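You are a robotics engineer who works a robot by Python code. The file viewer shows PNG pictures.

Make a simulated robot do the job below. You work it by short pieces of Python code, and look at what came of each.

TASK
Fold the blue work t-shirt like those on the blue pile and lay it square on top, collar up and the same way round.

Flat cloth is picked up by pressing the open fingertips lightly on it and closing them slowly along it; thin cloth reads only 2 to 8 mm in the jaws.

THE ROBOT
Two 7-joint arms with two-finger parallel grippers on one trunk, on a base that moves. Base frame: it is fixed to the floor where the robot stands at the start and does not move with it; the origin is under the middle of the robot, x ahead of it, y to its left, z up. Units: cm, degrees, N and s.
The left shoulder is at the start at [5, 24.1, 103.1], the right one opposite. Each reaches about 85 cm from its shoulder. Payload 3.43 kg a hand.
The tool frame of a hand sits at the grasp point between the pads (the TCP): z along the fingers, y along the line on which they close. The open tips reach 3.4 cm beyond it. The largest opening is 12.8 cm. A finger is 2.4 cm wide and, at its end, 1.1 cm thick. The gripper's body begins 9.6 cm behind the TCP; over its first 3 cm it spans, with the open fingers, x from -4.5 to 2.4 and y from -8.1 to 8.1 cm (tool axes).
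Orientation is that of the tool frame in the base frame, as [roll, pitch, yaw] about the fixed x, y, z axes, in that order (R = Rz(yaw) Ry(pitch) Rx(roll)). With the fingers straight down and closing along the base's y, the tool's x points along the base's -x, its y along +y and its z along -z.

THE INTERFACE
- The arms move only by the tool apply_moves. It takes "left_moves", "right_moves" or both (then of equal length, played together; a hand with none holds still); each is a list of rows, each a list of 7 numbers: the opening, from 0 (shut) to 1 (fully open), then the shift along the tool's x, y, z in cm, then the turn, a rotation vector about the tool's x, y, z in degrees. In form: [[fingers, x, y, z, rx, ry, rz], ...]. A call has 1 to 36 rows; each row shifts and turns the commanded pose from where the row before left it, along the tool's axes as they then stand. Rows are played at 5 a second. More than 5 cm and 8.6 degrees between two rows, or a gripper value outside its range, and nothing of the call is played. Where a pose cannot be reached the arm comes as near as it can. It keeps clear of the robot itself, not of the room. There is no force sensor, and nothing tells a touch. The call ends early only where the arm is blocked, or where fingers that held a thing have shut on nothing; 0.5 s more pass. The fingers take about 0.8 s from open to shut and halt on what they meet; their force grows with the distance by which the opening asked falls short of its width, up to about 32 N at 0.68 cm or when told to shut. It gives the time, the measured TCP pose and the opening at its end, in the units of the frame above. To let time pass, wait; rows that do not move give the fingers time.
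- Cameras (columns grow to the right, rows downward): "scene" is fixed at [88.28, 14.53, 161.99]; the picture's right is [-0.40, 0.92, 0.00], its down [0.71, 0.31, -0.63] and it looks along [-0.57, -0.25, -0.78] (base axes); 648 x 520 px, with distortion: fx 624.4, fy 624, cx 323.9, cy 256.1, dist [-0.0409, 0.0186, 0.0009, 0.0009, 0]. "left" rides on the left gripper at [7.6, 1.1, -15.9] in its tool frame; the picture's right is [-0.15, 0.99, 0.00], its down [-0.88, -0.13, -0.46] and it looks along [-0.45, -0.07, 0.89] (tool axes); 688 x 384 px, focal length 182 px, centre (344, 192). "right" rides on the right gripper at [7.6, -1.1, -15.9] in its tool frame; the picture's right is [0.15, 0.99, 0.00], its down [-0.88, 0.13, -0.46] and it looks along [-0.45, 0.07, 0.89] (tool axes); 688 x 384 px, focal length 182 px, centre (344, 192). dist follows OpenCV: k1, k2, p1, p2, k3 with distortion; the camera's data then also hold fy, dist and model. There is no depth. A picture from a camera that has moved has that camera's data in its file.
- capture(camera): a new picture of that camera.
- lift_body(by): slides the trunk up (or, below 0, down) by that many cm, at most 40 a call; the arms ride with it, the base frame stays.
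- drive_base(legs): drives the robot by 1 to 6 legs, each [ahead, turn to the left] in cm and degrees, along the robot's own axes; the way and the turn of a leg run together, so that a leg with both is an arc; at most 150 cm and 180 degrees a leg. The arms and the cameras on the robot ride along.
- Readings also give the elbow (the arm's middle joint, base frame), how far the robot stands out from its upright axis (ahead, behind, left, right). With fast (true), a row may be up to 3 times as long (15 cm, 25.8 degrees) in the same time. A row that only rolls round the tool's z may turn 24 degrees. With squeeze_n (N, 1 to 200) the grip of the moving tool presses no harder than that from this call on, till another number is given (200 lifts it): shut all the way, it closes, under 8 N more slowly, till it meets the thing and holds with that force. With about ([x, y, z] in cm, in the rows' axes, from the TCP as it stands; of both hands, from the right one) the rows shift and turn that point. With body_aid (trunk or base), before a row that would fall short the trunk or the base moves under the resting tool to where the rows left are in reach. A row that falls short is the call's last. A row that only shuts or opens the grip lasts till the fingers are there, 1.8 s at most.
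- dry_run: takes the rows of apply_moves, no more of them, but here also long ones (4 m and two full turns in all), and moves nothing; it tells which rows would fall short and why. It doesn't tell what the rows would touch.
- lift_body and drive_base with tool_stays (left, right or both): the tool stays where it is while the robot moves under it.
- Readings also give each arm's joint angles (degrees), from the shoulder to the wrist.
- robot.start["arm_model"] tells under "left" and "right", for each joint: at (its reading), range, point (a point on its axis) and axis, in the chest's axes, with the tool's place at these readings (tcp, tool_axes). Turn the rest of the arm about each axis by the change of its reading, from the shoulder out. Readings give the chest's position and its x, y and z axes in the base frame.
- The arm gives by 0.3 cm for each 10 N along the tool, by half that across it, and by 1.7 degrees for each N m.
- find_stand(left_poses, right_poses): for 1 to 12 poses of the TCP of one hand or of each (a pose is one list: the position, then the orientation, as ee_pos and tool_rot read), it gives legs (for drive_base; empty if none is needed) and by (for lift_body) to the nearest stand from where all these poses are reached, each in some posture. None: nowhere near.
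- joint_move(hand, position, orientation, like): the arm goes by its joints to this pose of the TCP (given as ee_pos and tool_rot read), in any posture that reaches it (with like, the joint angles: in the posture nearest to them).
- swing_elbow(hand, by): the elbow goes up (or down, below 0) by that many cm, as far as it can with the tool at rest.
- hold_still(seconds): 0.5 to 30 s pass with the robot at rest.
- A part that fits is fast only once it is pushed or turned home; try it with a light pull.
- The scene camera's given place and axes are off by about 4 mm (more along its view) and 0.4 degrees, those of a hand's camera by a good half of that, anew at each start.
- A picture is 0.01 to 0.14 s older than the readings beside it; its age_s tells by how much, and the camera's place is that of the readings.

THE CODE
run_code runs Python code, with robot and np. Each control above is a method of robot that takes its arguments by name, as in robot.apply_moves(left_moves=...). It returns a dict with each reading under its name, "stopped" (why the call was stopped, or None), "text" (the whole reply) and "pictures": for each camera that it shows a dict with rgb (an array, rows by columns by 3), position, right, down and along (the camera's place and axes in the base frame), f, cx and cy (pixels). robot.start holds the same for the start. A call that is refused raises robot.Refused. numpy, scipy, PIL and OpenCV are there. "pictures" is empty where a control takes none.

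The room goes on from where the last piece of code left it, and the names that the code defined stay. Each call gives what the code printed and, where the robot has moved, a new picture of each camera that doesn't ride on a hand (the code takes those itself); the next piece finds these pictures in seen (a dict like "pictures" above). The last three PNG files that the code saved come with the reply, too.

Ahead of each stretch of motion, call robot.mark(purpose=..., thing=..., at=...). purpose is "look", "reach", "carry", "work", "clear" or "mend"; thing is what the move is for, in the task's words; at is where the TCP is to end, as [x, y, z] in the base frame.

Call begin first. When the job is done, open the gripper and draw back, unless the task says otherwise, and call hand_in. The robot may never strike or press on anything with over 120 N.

Request:
begin()

```text
The code runs in /workdir/runs/start0.
t: 0.0
left_ee_pos: [42.21, 12.68, 117.54]
left_tool_rot: [-180.0, 0.2, -179.9]
left_finger_gap: 12.78
left_joint angles: [155.3, 11.1, -130.5, 61.8, -27.0, 107.4, -143.5]
left_elbow: [19.0, 28.6, 130.4]
right_ee_pos: [26.17, -15.6, 115.91]
right_tool_rot: [179.9, 0.0, -180.0]
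right_finger_gap: 12.78
right_joint angles: [-11.7, 146.6, 65.4, 98.1, -25.2, 106.5, -120.1]
right_elbow: [11.3, -39.6, 129.2]
trunk travel left (down, up): [-20.2, 19.9]
robot x, y, heading: [-0.06, -0.12, -0.1]
stands out: [47.0, 28.0, 36.0, 47.0]
chest position: [0.0, -0.0, 103.06]
chest axes: [[1.0, 0.0, 0.0], [0.0, 1.0, 0.0], [0.0, 0.0, 1.0]]
at 0 s; pictures: scene
```

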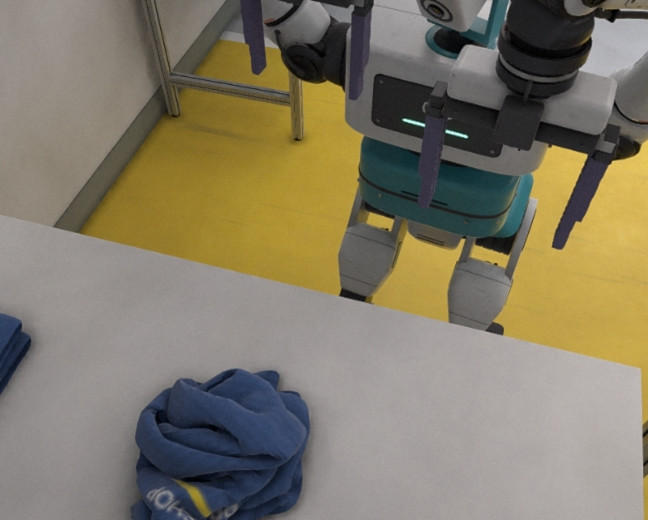

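```python
from PIL import Image
import json
print({k:v for k,v in robot.start.items() if k not in ('pictures',)})
def save(p,name,scale=1):
    im=Image.fromarray(p['rgb'])
    if scale!=1: im=im.resize((int(im.width*scale),int(im.height*scale)),Image.LANCZOS)
    im.save(name)
P={}
for c in ['scene','left','right']:
    r=robot.capture(camera=c)
    P[c]=r['pictures'][c]
    print(c,{k:v for k,v in P[c].items() if k!='rgb'})
    save(P[c],c+'.png',2)
```

```text
{'stopped': None, 'text': 't: 0.0\nleft_ee_pos: [42.21, 12.68, 117.54]\nleft_tool_rot: [-180.0, 0.2, -179.9]\nleft_finger_gap: 12.78\nleft_joint angles: [155.3, 11.1, -130.5, 61.8, -27.0, 107.4, -143.5]\nleft_elbow: [19.0, 28.6, 130.4]\nright_ee_pos: [26.17, -15.6, 115.91]\nright_tool_rot: [179.9, 0.0, -180.0]\nright_finger_gap: 12.78\nright_joint angles: [-11.7, 146.6, 65.4, 98.1, -25.2, 106.5, -120.1]\nright_elbow: [11.3, -39.6, 129.2]\ntrunk travel left (down, up): [-20.2, 19.9]\nrobot x, y, heading: [-0.06, -0.12, -0.1]\nstands out: [47.0, 28.0, 36.0, 47.0]\nchest position: [0.0, -0.0, 103.06]\nchest axes: [[1.0, 0.0, 0.0], [0.0, 1.0, 0.0], [0.0, 0.0, 1.0]]', 't': 0.0, 'left_ee_pos': [42.21, 12.68, 117.54], 'left_tool_rot': [-180.0, 0.2, -179.9], 'left_finger_gap': 12.78, 'left_joint angles': [155.3, 11.1, -130.5, 61.8, -27.0, 107.4, -143.5], 'left_elbow': [19.0, 28.6, 130.4], 'right_ee_pos': [26.17, -15.6, 115.91], 'right_tool_rot': [179.9, 0.0, -180.0], 'right_finger_gap': 12.78, 'right_joint angles': [-11.7, 146.6, 65.4, 98.1, -25.2, 106.5, -120.1], 'right_elbow': [11.3, -39.6, 129.2], 'trunk travel left (down, up)': [-20.2, 19.9], 'robot x, y, heading': [-0.06, -0.12, -0.1], 'stands out': [47.0, 28.0, 36.0, 47.0], 'chest position': [0.0, -0.0, 103.06], 'chest axes': [[1.0, 0.0, 0.0], [0.0, 1.0, 0.0], [0.0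, 0.0, 1.0]], 'arm_model': {'left': {'at': [155.32, 11.13, -130.49, 61.76, -27.01, 107.38, -143.52], 'range': [[-66.0, 170.0], [-23.0, 147.0], [-147.0, 147.0], [2.0, 144.0], [-164.0, 164.0], [-115.0, 115.0], [-172.0, 172.0]], 'point': [[5.0, 17.67, 0.0], [5.0, 24.11, 0.0], [8.81, 25.91, 8.29], [19.0, 28.61, 27.36], [26.48, 24.22, 31.95], [42.14, 12.67, 38.08], [42.15, 12.68, 32.58]], 'axis': [[0.0, -1.0, 0.0], [-0.9086, 0.0, 0.4176], [-0.4097, -0.1931, -0.8915], [0.6387, 0.6371, -0.4315], [-0.7677, 0.566, -0.3005], [0.593, 0.8052, 0.0019], [-0.0027, -0.0003, 1.0]], 'slides': [False, False, False, False, False, False, False], 'tcp': [42.2, 12.68, 14.48], 'tool_axes': [[-1.0, -0.0019, -0.0027], [-0.0019, 1.0, 0.0003], [0.0027, 0.0003, -1.0]]}, 'right': {'at': [-11.71, 146.63, 65.36, 98.14, -25.2, 106.48, -120.05], 'range': [[-66.0, 170.0], [-23.0, 147.0], [-147.0, 147.0], [2.0, 144.0], [-164.0, 164.0], [-115.0, 115.0], [-172.0, 172.0]], 'point': [[5.0, -17.68, 0.0], [5.0, -24.12, 0.0], [6.58, -29.23, 7.61], [11.27, -39.65, 26.16], [16.37, -32.56, 30.63], [26.17, -15.64, 36.45], [26.17, -15.63, 30.95]], 'axis': [[0.0, -1.0, 0.0], [-0.9792, 0.0, 0.2029], [0.1695, -0.55, 0.8178], [-0.8435, 0.3482, 0.409], [0.4806, 0.8293, 0.2851], [-0.8654, 0.5011, 0.001], [-0.0002, 0.0017, -1.0]], 'slides': [False, False, False, False, False, False, False], 'tcp': [26.17, -15.6, 12.85], 'tool_axes': [[-1.0, 0.0003, 0.0002], [0.0003, 1.0, 0.0017], [-0.0002, 0.0017, -1.0]]}}}
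scene {'position': array([ 88.28,  14.53, 161.99]), 'right': array([-0.4008,  0.9161,  0.    ]), 'down': array([ 0.7132,  0.3121, -0.6276]), 'along': array([-0.575 , -0.2516, -0.7785]), 'f': 624.4, 'cx': 323.9, 'cy': 256.1, 'fy': 624.0, 'dist': array([-0.0409,  0.0186,  0.0009,  0.0009,  0.    ]), 'model': 'radial', 'age_s': 0.085}
left {'position': array([ 34.56,  13.77, 133.44]), 'right': array([0.1448, 0.9895, 0.0016]), 'down': array([ 0.8798, -0.1295,  0.4573]), 'along': array([ 0.4527, -0.0647, -0.8893]), 'f': 181.8, 'cx': 344.0, 'cy': 192.0, 'age_s': 0.071}
right {'position': array([ 18.48, -16.65, 131.85]), 'right': array([-0.1458,  0.9893,  0.0029]), 'down': array([0.881 , 0.1285, 0.4552]), 'along': array([ 0.4499,  0.0689, -0.8904]), 'f': 181.8, 'cx': 344.0, 'cy': 192.0, 'age_s': 0.092}
at 0 s; pictures: scene.png, left.png, right.png
```

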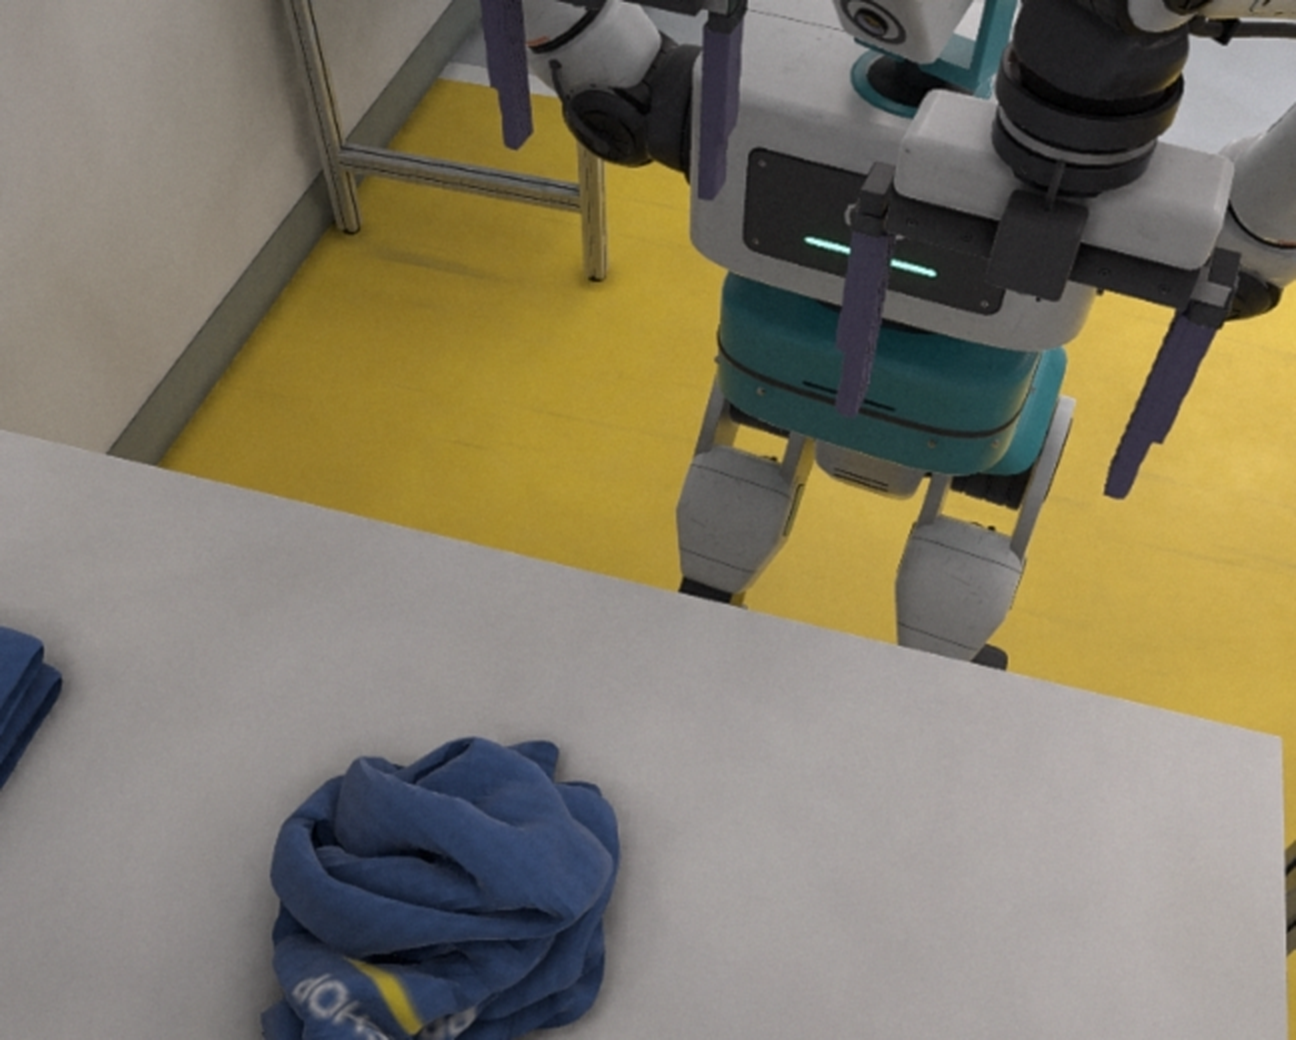

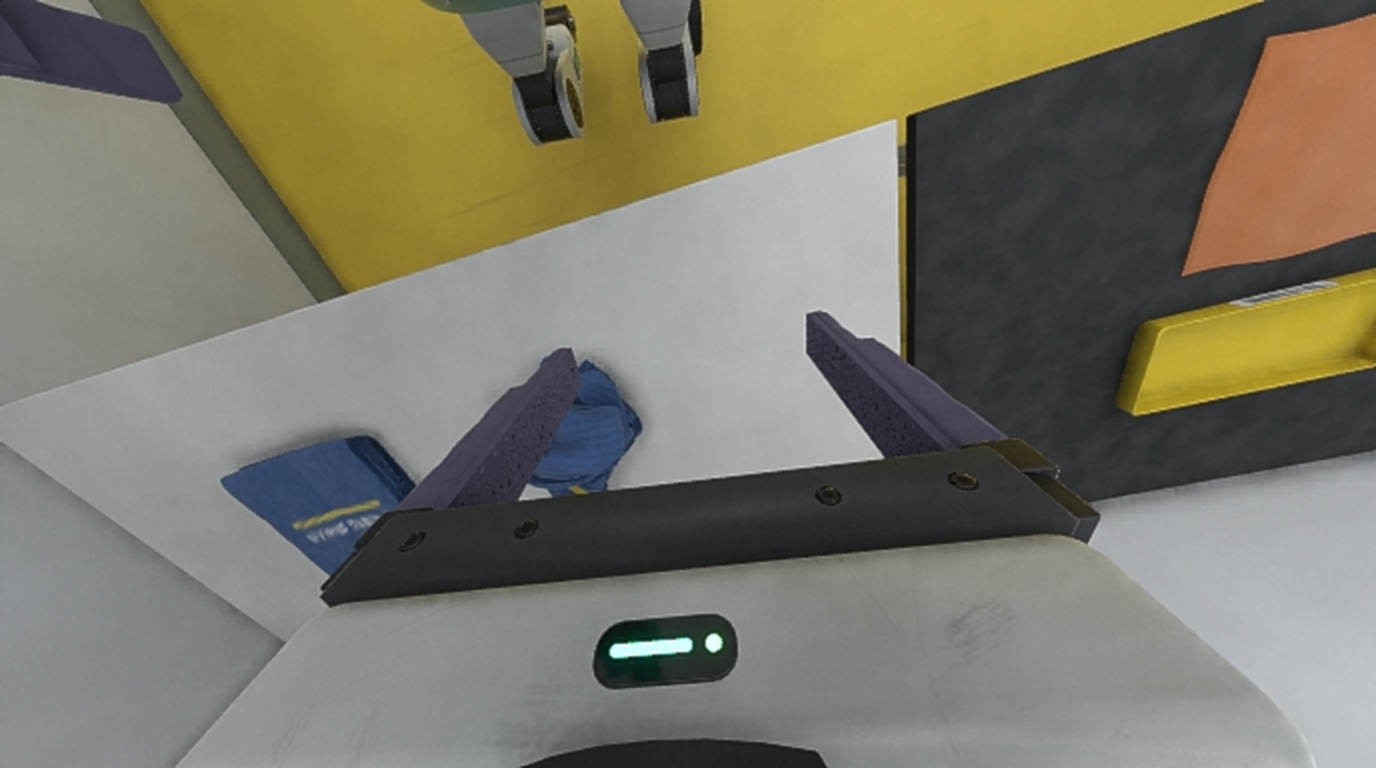

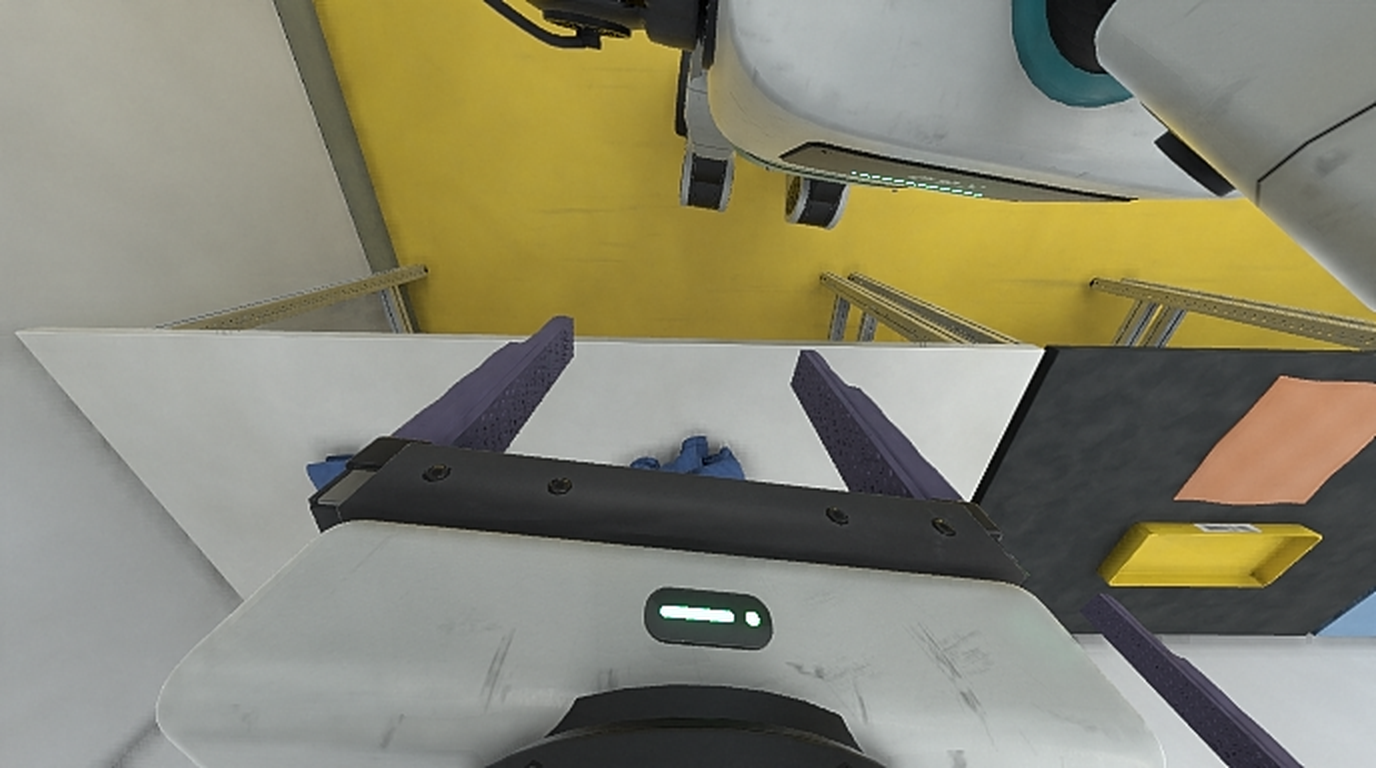

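```python
import cv2
from scipy.spatial.transform import Rotation as Rot
def ray(p,u,v):
    if 'dist' in p and p['dist'] is not None:
        K=np.array([[p['f'],0,p['cx']],[0,p.get('fy',p['f']),p['cy']],[0,0,1]])
        x,y=cv2.undistortPoints(np.array([[[u,v]]],float),K,np.array(p['dist']))[0,0]
    else:
        x=(u-p['cx'])/p['f']; y=(v-p['cy'])/p['f']
    d=np.array(p['along'])+x*np.array(p['right'])+y*np.array(p['down'])
    return np.array(p['position'],float), d/np.linalg.norm(d)
def onz(p,u,v,z):
    o,d=ray(p,u,v); return o+d*(z-o[2])/d[2]
def tri(obs):
    A=np.zeros((3,3));b=np.zeros(3);rs=[]
    for p,u,v in obs:
        o,d=ray(p,u,v);M=np.eye(3)-np.outer(d,d);A+=M;b+=M@o;rs.append((o,M))
    X=np.linalg.solve(A,b)
    return X,[round(float(np.linalg.norm(M@(X-o))),2) for o,M in rs]
def proj(p,X):
    X=np.asarray(X,float); d=X-np.array(p['position'])
    z=d@np.array(p['along']); x=d@np.array(p['right'])/z; y=d@np.array(p['down'])/z
    if 'dist' in p and p['dist'] is not None:
        k1,k2,p1,p2,k3=p['dist']; r2=x*x+y*y; f=1+k1*r2+k2*r2*r2+k3*r2**3
        x,y=x*f+2*p1*x*y+p2*(r2+2*x*x), y*f+p1*(r2+2*y*y)+2*p2*x*y
    u=p['cx']+p['f']*x; v=p['cy']+p.get('fy',p['f'])*y
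    u=np.where(z>0,u,-1000); v=np.where(z>0,v,-1000)
    return np.stack([u,v],-1)
print(tri([(P['scene'],641,368),(P['left'],448,60),(P['right'],522,173)]))
print(tri([(P['left'],0,203),(P['right'],8.5,166)]))
def top(p,z,name=None,xr=(10,110),yr=(-110,60),s=7,grid=True):
    # view from above: +x up, +y left
    xs=np.arange(xr[1],xr[0],-1/s); ys=np.arange(yr[1],yr[0],-1/s)
    Y,X=np.meshgrid(ys,xs)
    uv=proj(p,np.stack([X,Y,np.full_like(X,z)],-1)).astype(np.float32)
    im=cv2.remap(p['rgb'],uv[...,0],uv[...,1],cv2.INTER_CUBIC)
    im=np.ascontiguousarray(im)
    if grid:
        ov=im.copy()
        for x in range(int(np.ceil(xr[0]/10))*10,int(xr[1])+1,10):
            r=int((xr[1]-x)*s); cv2.line(ov,(0,r),(im.shape[1],r),(255,0,0),1); cv2.putText(im,str(x),(2,r-2),0,0.45,(255,60,60),1);cv2.putText(ov,str(x),(2,r-2),0,0.45,(255,60,60),1)
        for y in range(int(np.ceil(yr[0]/10))*10,int(yr[1])+1,10):
            c=int((yr[1]-y)*s); cv2.line(ov,(c,0),(c,im.shape[0]),(255,0,0),1); cv2.putText(im,str(y),(c+2,12),0,0.45,(255,60,60),1);cv2.putText(ov,str(y),(c+2,12),0,0.45,(255,60,60),1)
        im=cv2.addWeighted(im,0.7,ov,0.3,0)
    if name: Image.fromarray(im).save(name)
    return im
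```

```text
(array([30.00687685, 38.97009881, 81.58995488]), [0.41, 0.19, 0.4])
(array([  50.04074407, -112.2139386 ,   78.75508162]), [1.32, 1.32])
at 0 s; pictures: none, as the robot has not moved
```

```python
ZT=81.5
top(P['scene'],ZT,'a.png',xr=(10,120),yr=(-120,60),s=6)
top(P['left'],ZT,'b.png',xr=(10,120),yr=(-120,60),s=6)
top(P['right'],ZT,'c.png',xr=(10,120),yr=(-120,60),s=6)
```

```text
at 0 s; pictures: a.png, b.png, c.png
```

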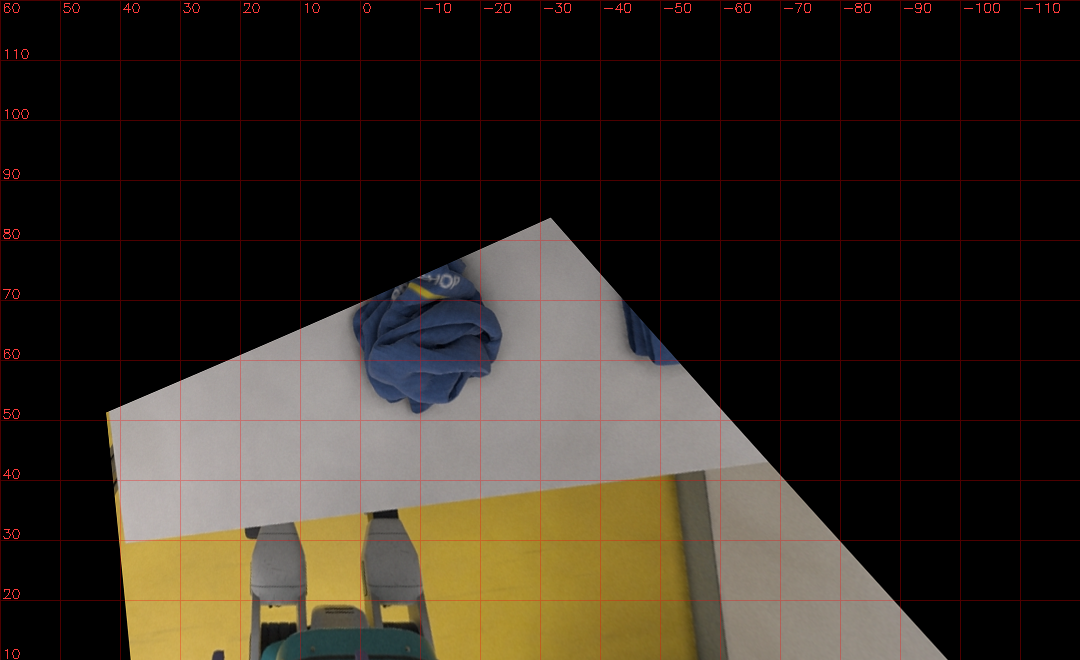

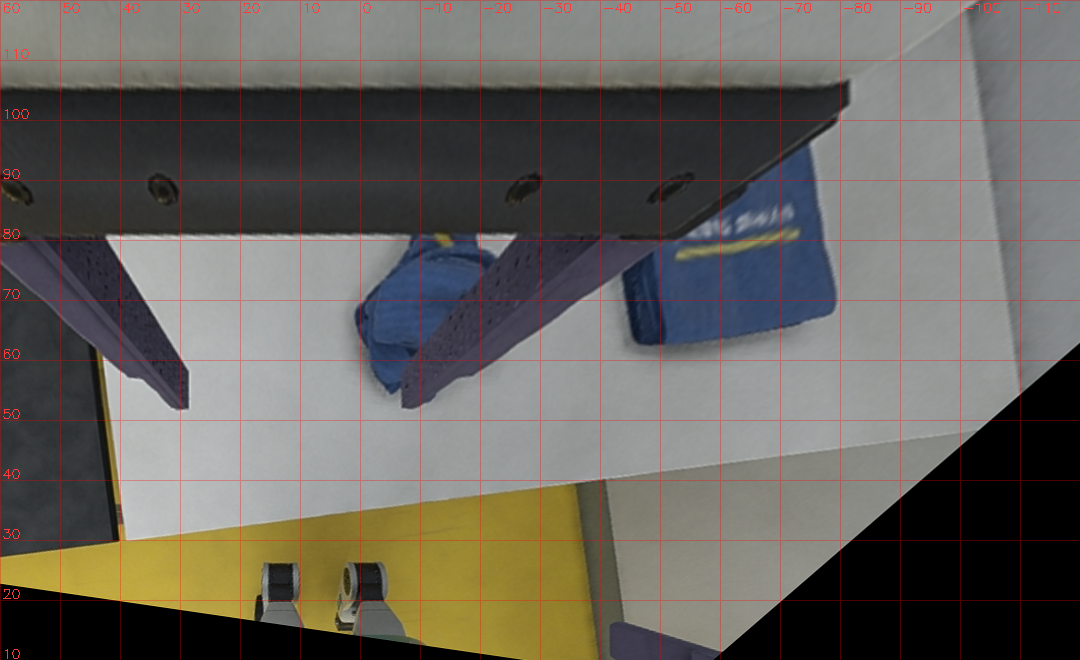

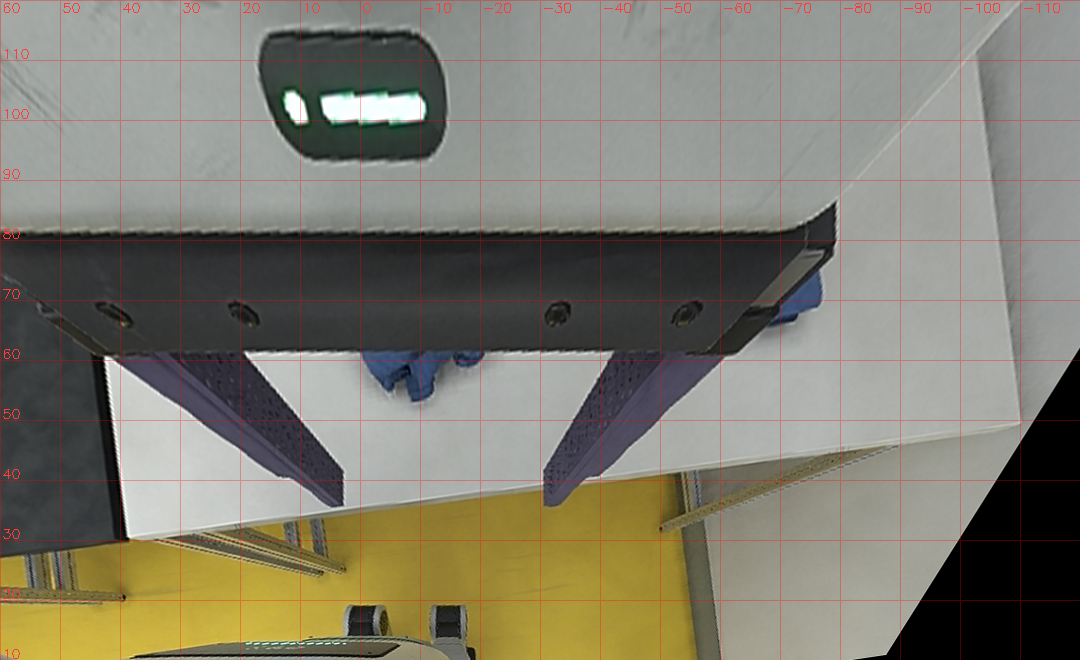

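```python
def crop(p,box,name,scale=4,gain=1.0,gamma=1.0):
    a=p['rgb'].astype(float)/255
    a=np.clip((a*gain),0,1)**gamma
    im=Image.fromarray((a*255).astype(np.uint8)).crop(box)
    im=im.resize((int(im.width*scale),int(im.height*scale)),Image.BICUBIC); im.save(name)
crop(P['scene'],(110,350,330,520),'a.png',6,1.7)
crop(P['left'],(90,160,350,310),'b.png',5,1.3)

TH=np.radians(7.46)
RT=Rot.from_euler('z',TH).as_matrix()
def W(u,v,z): return RT@np.array([u,v,z],float)
def T(X): return RT.T@np.asarray(X,float)
S={}   # last readings
def upd(r):
    for k,v in r.items():
        if k not in('pictures','text'): S[k]=v
    return r
upd(robot.start)
def pose(h):
    return np.array(S[h+'_ee_pos'],float), Rot.from_euler('xyz',S[h+'_tool_rot'],degrees=True)
def ori(zdir,xdir):
    # tool orientation from finger direction and rough tool-x (camera side), both in table axes
    z=np.array(zdir,float); z/=np.linalg.norm(z)
    x=np.array(xdir,float); x-=z*(x@z); x/=np.linalg.norm(x)
    return Rot.from_matrix(RT@np.stack([x,np.cross(z,x),z],1))
def down(yaw=0,tilt=0,roll=0):
    # fingers down, camera on robot side; tilt>0 points the fingers away (toward tool -x); yaw about vertical (table axes)
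    base=Rot.from_matrix(np.array([[-1,0,0],[0,1,0],[0,0,-1]],float))
    return Rot.from_euler('z',yaw+np.degrees(TH),degrees=True)*Rot.from_euler('y',-tilt,degrees=True)*Rot.from_euler('x',roll,degrees=True)*base
def eul(R): return R.as_euler('xyz',degrees=True).round(2).tolist()
print(down(0,30).apply([0,0,1]), eul(down()))
print(robot.find_stand(right_poses=[list(W(60,-55,120))+eul(down(-20,15))]))
```

```text
[ 0.49576787  0.064917   -0.8660254 ] [-180.0, 0.0, -172.54]
{'stopped': None, 'text': 'legs: [[0.0, -33.7], [27.04, 0.0], [0.0, 33.7]]\nby: 10.0', 'legs': [[0.0, -33.7], [27.04, 0.0], [0.0, 33.7]], 'by': 10.0, 'pictures': {}}
at 0 s; pictures: scene, a.png, b.png
```

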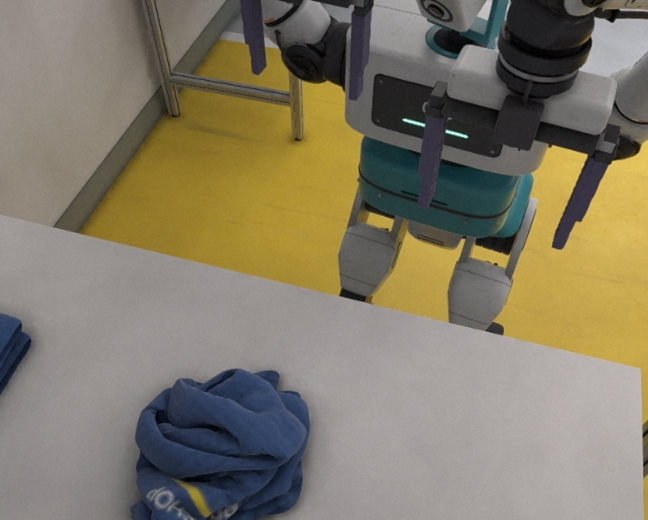

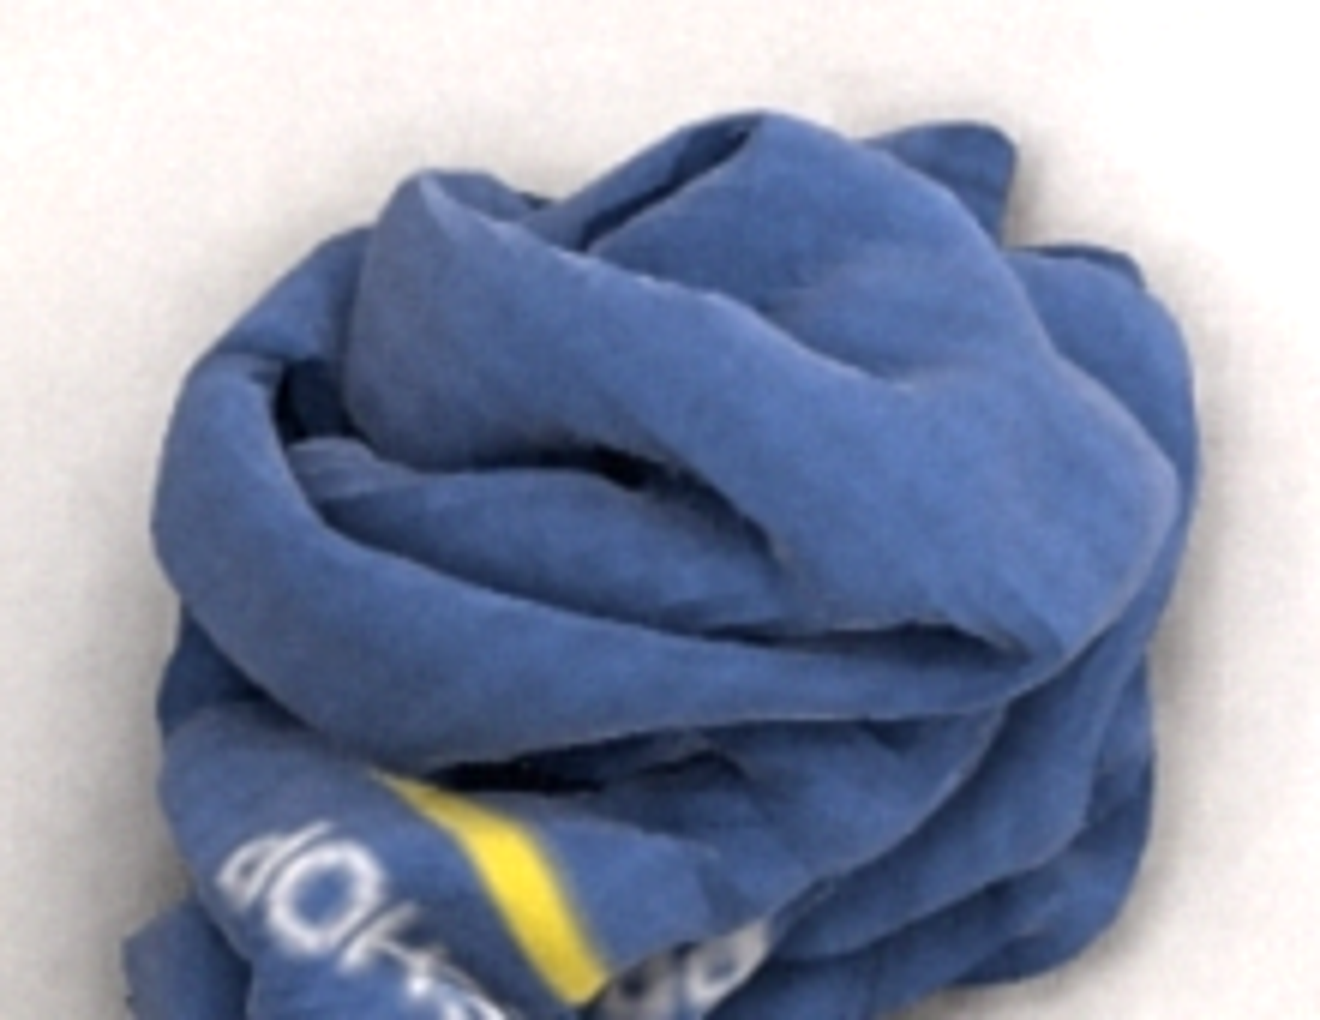

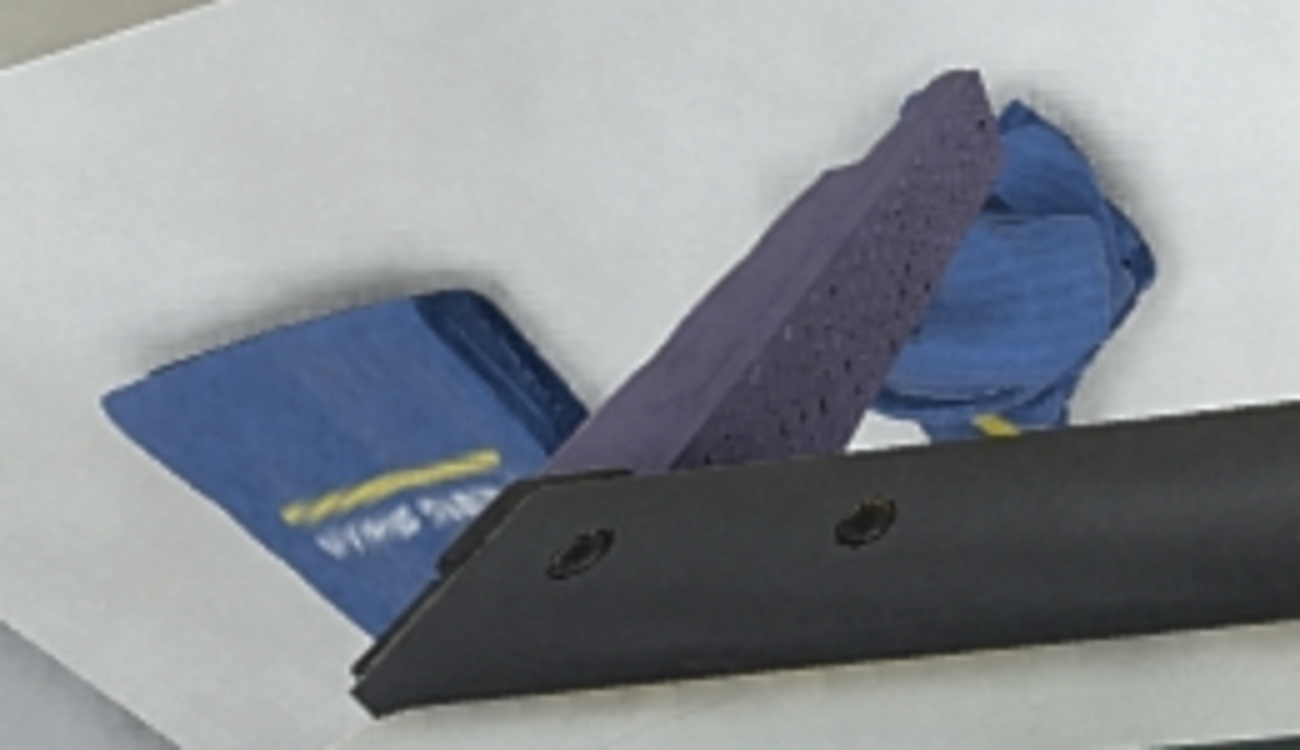

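```python
print(tri([(P['scene'],403,120),(P['right'],426,87.5)]))
print(tri([(P['scene'],468,136),(P['right'],490,97)]))
print('wheel',tri([(P['left'],277,70),(P['right'],352,104)]), tri([(P['left'],336,60),(P['right'],406,112)]))
print('knee',tri([(P['left'],264,37),(P['scene'],355,292)]),tri([(P['left'],331,22),(P['scene'],470,327)]))
# teal front on plane y=0
for uv in [(432,200),(432,225),(432,238),(432,246)]:
    o,d=ray(P['scene'],*uv); print(uv,o+d*(0-o[1])/d[1])
# pile corner
print('pile',tri([(P['left'],111,240),(P['right'],153.5,232.5)]),tri([(P['left'],173,219),(P['scene'],21,321)]))
crop(P['scene'],(320,100,560,350),'a.png',4,1.3)
crop(P['left'],(190,0,380,90),'b.png',6,1.3)
```

```text
(array([ 15.11096113,  -4.81116349, 101.74436008]), [0.32, 0.32])
(array([ 14.82258395,   5.12550964, 101.66776612]), [0.41, 0.41])
wheel (array([ 19.86822425, -12.56053835,  41.42388499]), [0.0, 0.0]) (array([19.6804638 , 12.75651559, 39.97014078]), [0.17, 0.17])
knee (array([ 10.40900003, -12.11271303,  47.61567108]), [0.24, 0.24]) (array([10.25594748, 13.60165631, 49.20927714]), [0.75, 0.75])
(432, 200) [ 3.12024067  0.         75.23538604]
(432, 225) [-2.8466457   0.         61.87073607]
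(432, 238) [-6.53168032e+00  1.77635684e-15  5.36250326e+01]
(432, 246) [-9.04428239  0.         48.00564701]
pile (array([ 66.10039898, -72.61334463,  84.70056946]), [0.05, 0.05]) (array([ 60.76571748, -45.96830988,  85.22405503]), [0.19, 0.19])
at 0 s; pictures: a.png, b.png
```

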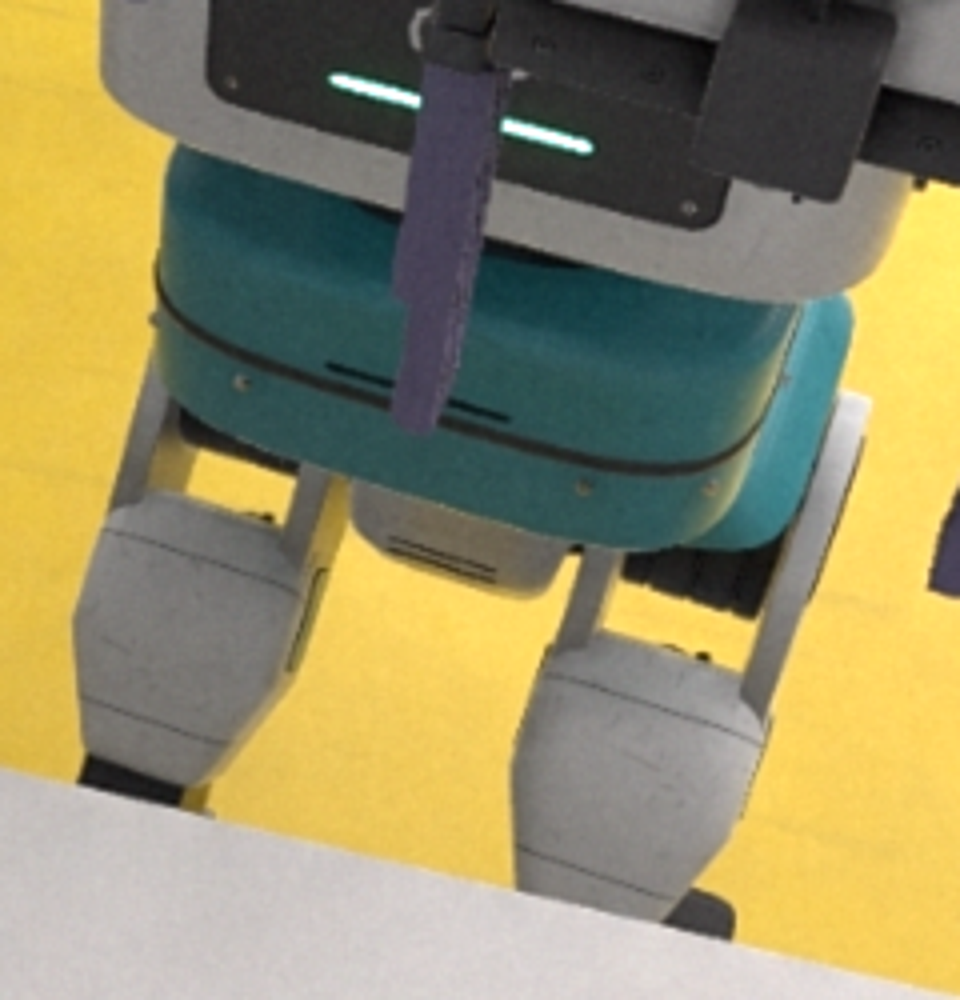

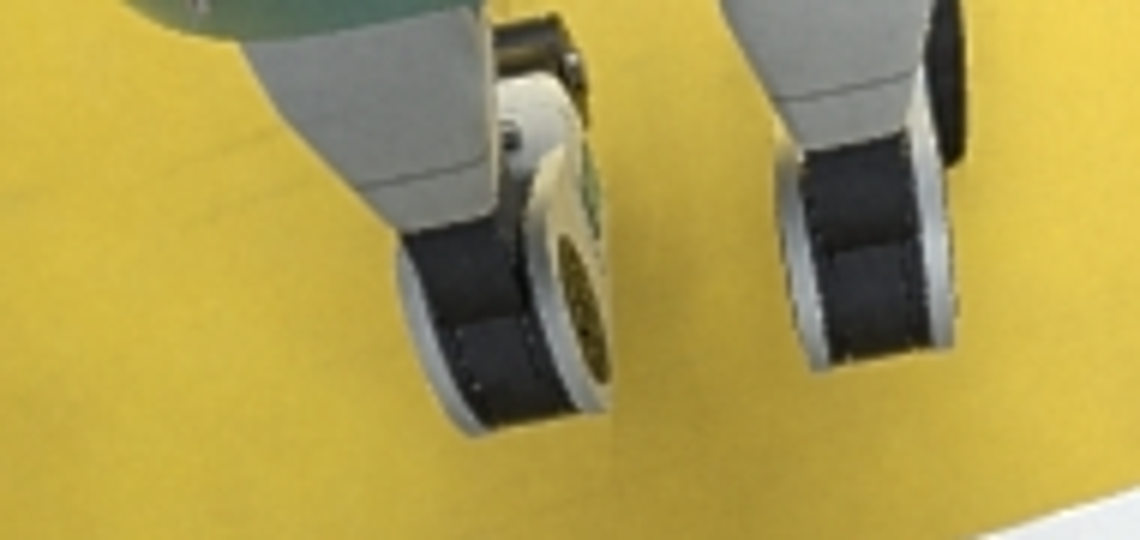

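```python
from scipy.optimize import fsolve, least_squares
from scipy.spatial.transform import Slerp
def arc_end(x,y,h,legs):
    for a,t in legs:
        t=np.radians(t)
        c=a if abs(t)<1e-6 else 2*a/t*np.sin(t/2)
        x+=c*np.cos(h+t/2); y+=c*np.sin(h+t/2); h+=t
    return x,y,h
tgt=W(13,-10,0)
def f(q):
    x,y,h=arc_end(0,0,0,[(q[0],q[1]),(q[0],7.46-q[1])]); return [x-tgt[0],y-tgt[1]]
q=fsolve(f,[9,-50]); print(q)
d=np.hypot(*tgt[:2]); a=np.degrees(np.arctan2(tgt[1],tgt[0])); print(d,a)
robot.mark(purpose='reach',thing='blue work t-shirt',at=[float(x) for x in W(60,-19,95)])
r=upd(robot.drive_base(legs=[[0,float(a)],[float(d),0],[0,float(7.46-a)]]))
print(r['text'])
```

```text
[  8.70317918 -63.92270627]
16.401219466856723 -30.108592028827495
t: 4.8
left_ee_pos: [54.8, 9.34, 117.53]
left_tool_rot: [-180.0, 0.2, -172.8]
left_finger_gap: 12.78
left_joint angles: [155.2, 11.2, -130.2, 61.7, -27.2, 107.4, -143.4]
left_elbow: [29.8, 22.4, 130.4]
right_ee_pos: [42.38, -20.69, 115.9]
right_tool_rot: [179.9, 0.0, -172.9]
right_finger_gap: 12.78
right_joint angles: [-11.7, 146.6, 65.3, 98.1, -25.2, 106.5, -120.1]
right_elbow: [30.6, -46.4, 129.2]
trunk travel left (down, up): [-20.2, 19.9]
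robot x, y, heading: [14.78, -8.37, 7.2]
stands out: [47.0, 28.0, 36.0, 47.0]
chest position: [14.48, -8.42, 103.06]
chest axes: [[0.9923, 0.124, 0.0], [-0.124, 0.9923, 0.0002], [0.0, -0.0002, 1.0]]
at 5 s; pictures: scene
```

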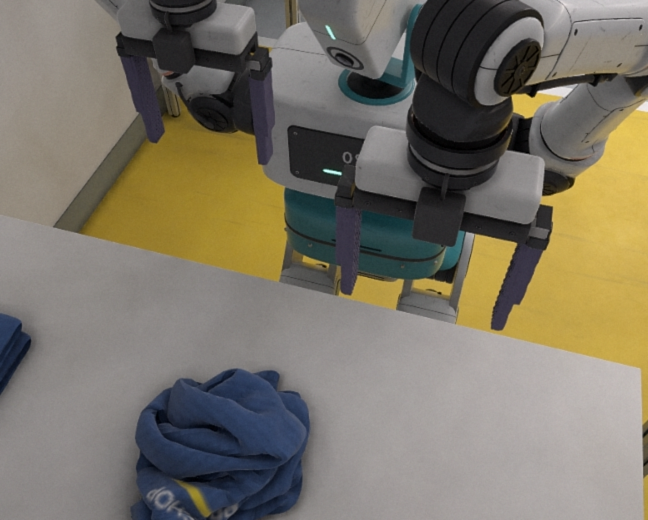

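```python
GRIP={'left':1.0,'right':1.0}
def seg_n(p0,R0,p1,R1,step,ang):
    return max(1,int(np.ceil(max(np.linalg.norm(p1-p0)/step,np.degrees((R0.inv()*R1).magnitude())/ang)-1e-6)))
def plan(wps,step=4.5,ang=8.2,start=None):
    """wps: list of dicts {'left':(pos,R,grip),'right':..., 'n':rows,'step':..}; pos in base frame; None keeps"""
    hands=[h for h in('left','right') if any(h in w for w in wps)]
    cur={h:(*(start[h] if start and h in start else pose(h)),GRIP[h]) for h in hands}
    seq={h:[cur[h]] for h in hands}
    for w in wps:
        nx={}
        for h in hands:
            if h in w:
                p,R,g=w[h]
                nx[h]=(cur[h][0] if p is None else np.array(p,float),cur[h][1] if R is None else R,cur[h][2] if g is None else g)
            else: nx[h]=cur[h]
        n=max([seg_n(cur[h][0],cur[h][1],nx[h][0],nx[h][1],w.get('step',step),w.get('ang',ang)) for h in hands]+[w.get('n',1)])
        for h in hands:
            rv=(cur[h][1].inv()*nx[h][1]).as_rotvec()
            for i in range(1,n+1):
                t=i/n
                seq[h].append((cur[h][0]+(nx[h][0]-cur[h][0])*t,cur[h][1]*Rot.from_rotvec(rv*t),cur[h][2]+(nx[h][2]-cur[h][2])*t))
        cur=nx
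    rows={}
    for h in hands:
        rr=[]
        for (p0,R0,g0),(p1,R1,g1) in zip(seq[h][:-1],seq[h][1:]):
            rr.append([float(np.clip(g1,0,1))]+R0.inv().apply(p1-p0).tolist()+np.degrees((R0.inv()*R1).as_rotvec()).tolist())
        rows[h]=rr
    return rows,seq
def status():
    for h in('left','right'):
        p,R=pose(h); print(h,'T',T(p).round(1),'z',T(R.apply([0,0,1])).round(2),'x',T(R.apply([1,0,0])).round(2),'gap',S[h+'_finger_gap'],'q',S[h+'_joint angles'],'elb',T(S[h+'_elbow']).round(0))
    print('t',S['t'],'chest',T(S['chest position']).round(1),'stopped',S['stopped'])
def dry(wps,**k):
    rows,seq=plan(wps,**k)
    n=len(next(iter(rows.values())))
    if n>36:
        rows,seq=plan(wps,step=12,ang=22)
    r=robot.dry_run(**{h+'_moves':v for h,v in rows.items()}); print(n,'rows:',r['text']); return r
def go(wps,step=4.5,ang=8.2,start=None,quiet=False,**kw):
    rows,seq=plan(wps,step,ang,start)
    n=len(next(iter(rows.values())))
    for i in range(0,n,36):
        r=upd(robot.apply_moves(**{h+'_moves':v[i:i+36] for h,v in rows.items()},**kw))
        for h in rows: GRIP[h]=rows[h][i:i+36][-1][0]
        if r['stopped']: print('STOPPED',r['text']); break
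    if not quiet: status()
    return r
def cap(c):
    P[c]=robot.capture(camera=c)['pictures'][c]; return P[c]
def mark(purpose,thing,at): robot.mark(purpose=purpose,thing=thing,at=[round(float(x),1) for x in at])
SH='blue work t-shirt'
# kinematic model
AM=robot.start['arm_model']
def fk(h,q):
    m=AM[h]; R=np.eye(3); t=np.zeros(3); pts=[]
    for a,pt,ax,qi in zip(m['at'],m['point'],m['axis'],q):
        ax=np.array(ax)/np.linalg.norm(ax); pt=np.array(pt)
        pts.append(R@pt+t)
        Ri=Rot.from_rotvec(ax*np.radians(qi-a)).as_matrix()
        t=t+R@(pt-Ri@pt); R=R@Ri
    return R@np.array(m['tcp'])+t, R@np.array(m['tool_axes']).T, pts
def chest(): return np.array(S['chest position']),np.array(S['chest axes']).T
c,C=chest()
for h in('left','right'):
    p,R,_=fk(h,S[h+'_joint angles']); print(c+C@p,S[h+'_ee_pos'])
status()
dry([{'right':(W(62,-45,116),down(-10,20),1)}])
```

```text
[ 54.81086735   9.35978147 117.56379319] [54.8, 9.34, 117.53]
[ 42.40556148 -20.68300644 115.91899178] [42.38, -20.69, 115.9]
left T [ 55.5   2.1 117.5] z [ 0. -0. -1.] x [-1.  0. -0.] gap 12.78 q [155.2, 11.2, -130.2, 61.7, -27.2, 107.4, -143.4] elb [ 32.  18. 130.]
right T [ 39.3 -26.  115.9] z [ 0.  0. -1.] x [-1.    0.01 -0.  ] gap 12.78 q [-11.7, 146.6, 65.3, 98.1, -25.2, 106.5, -120.1] elb [ 24. -50. 129.]
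t 4.8 chest [ 13.3 -10.2 103.1] stopped None
7 rows: every row is in reach
at 5 s; pictures: scene
```

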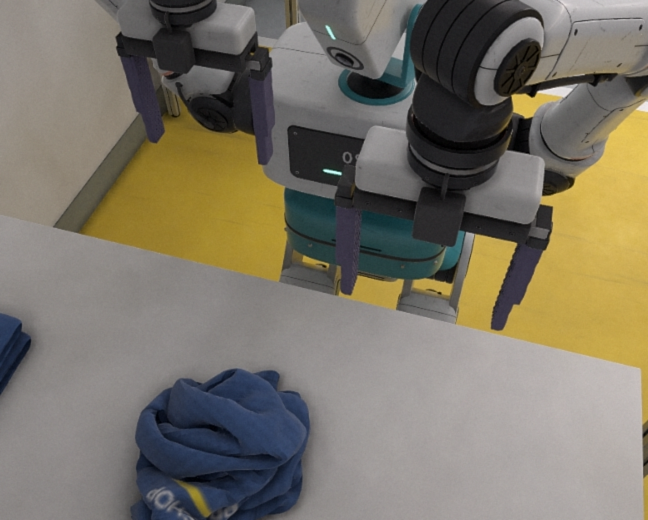

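```python
w=[{'right':(W(65.5,-46,114.5),down(0,15),1)}]
r=dry(w)
if 'every row' in r['text']:
    mark('look','blue pile',w[0]['right'][0])
    go(w)
    cap('right');cap('left'); save(P['right'],'a.png',2); save(P['left'],'b.png',2)
def topT(p,z,name=None,ur=(25,125),vr=(-120,45),s=7,gain=1.0,gs=10):
    us=np.arange(ur[1],ur[0],-1/s); vs=np.arange(vr[1],vr[0],-1/s)
    V,U=np.meshgrid(vs,us)
    X=np.stack([U,V,np.full_like(U,z)],-1)@RT.T
    uv=proj(p,X).astype(np.float32)
    im=cv2.remap(p['rgb'],uv[...,0],uv[...,1],cv2.INTER_CUBIC)
    im=np.ascontiguousarray(np.clip(im*float(gain),0,255).astype(np.uint8))
    ov=im.copy()
    for x in range(int(np.ceil(ur[0]/gs))*gs,int(ur[1])+1,gs):
        r=int(round((ur[1]-x)*s)); cv2.line(ov,(0,r),(im.shape[1],r),(255,0,0),1)
        for I in(im,ov): cv2.putText(I,str(x),(2,r-2),0,0.45,(255,40,40),1)
    for y in range(int(np.ceil(vr[0]/gs))*gs,int(vr[1])+1,gs):
        c=int(round((vr[1]-y)*s)); cv2.line(ov,(c,0),(c,im.shape[0]),(255,0,0),1)
        for I in(im,ov): cv2.putText(I,str(y),(c+2,12),0,0.45,(255,40,40),1)
    im=cv2.addWeighted(im,0.75,ov,0.25,0)
    if name: Image.fromarray(im).save(name)
    return im
topT(P['right'],ZT,'c.png',ur=(25,135),s=8)
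P0=dict(P)
```

```text
8 rows: every row is in reach
left T [ 55.5   2.2 117.5] z [ 0. -0. -1.] x [-1.  0. -0.] gap 12.78 q [155.2, 11.2, -130.3, 61.8, -27.2, 107.4, -143.4] elb [ 32.  18. 130.]
right T [ 65.6 -46.1 114.5] z [ 0.25 -0.   -0.97] x [-0.97 -0.   -0.25] gap 12.78 q [-33.5, 143.4, 53.9, 59.0, -58.1, 100.1, -166.0] elb [ 33. -52. 124.]
t 6.9 chest [ 13.2 -10.2 103.1] stopped None
at 7 s; pictures: scene, a.png, b.png, c.png
```

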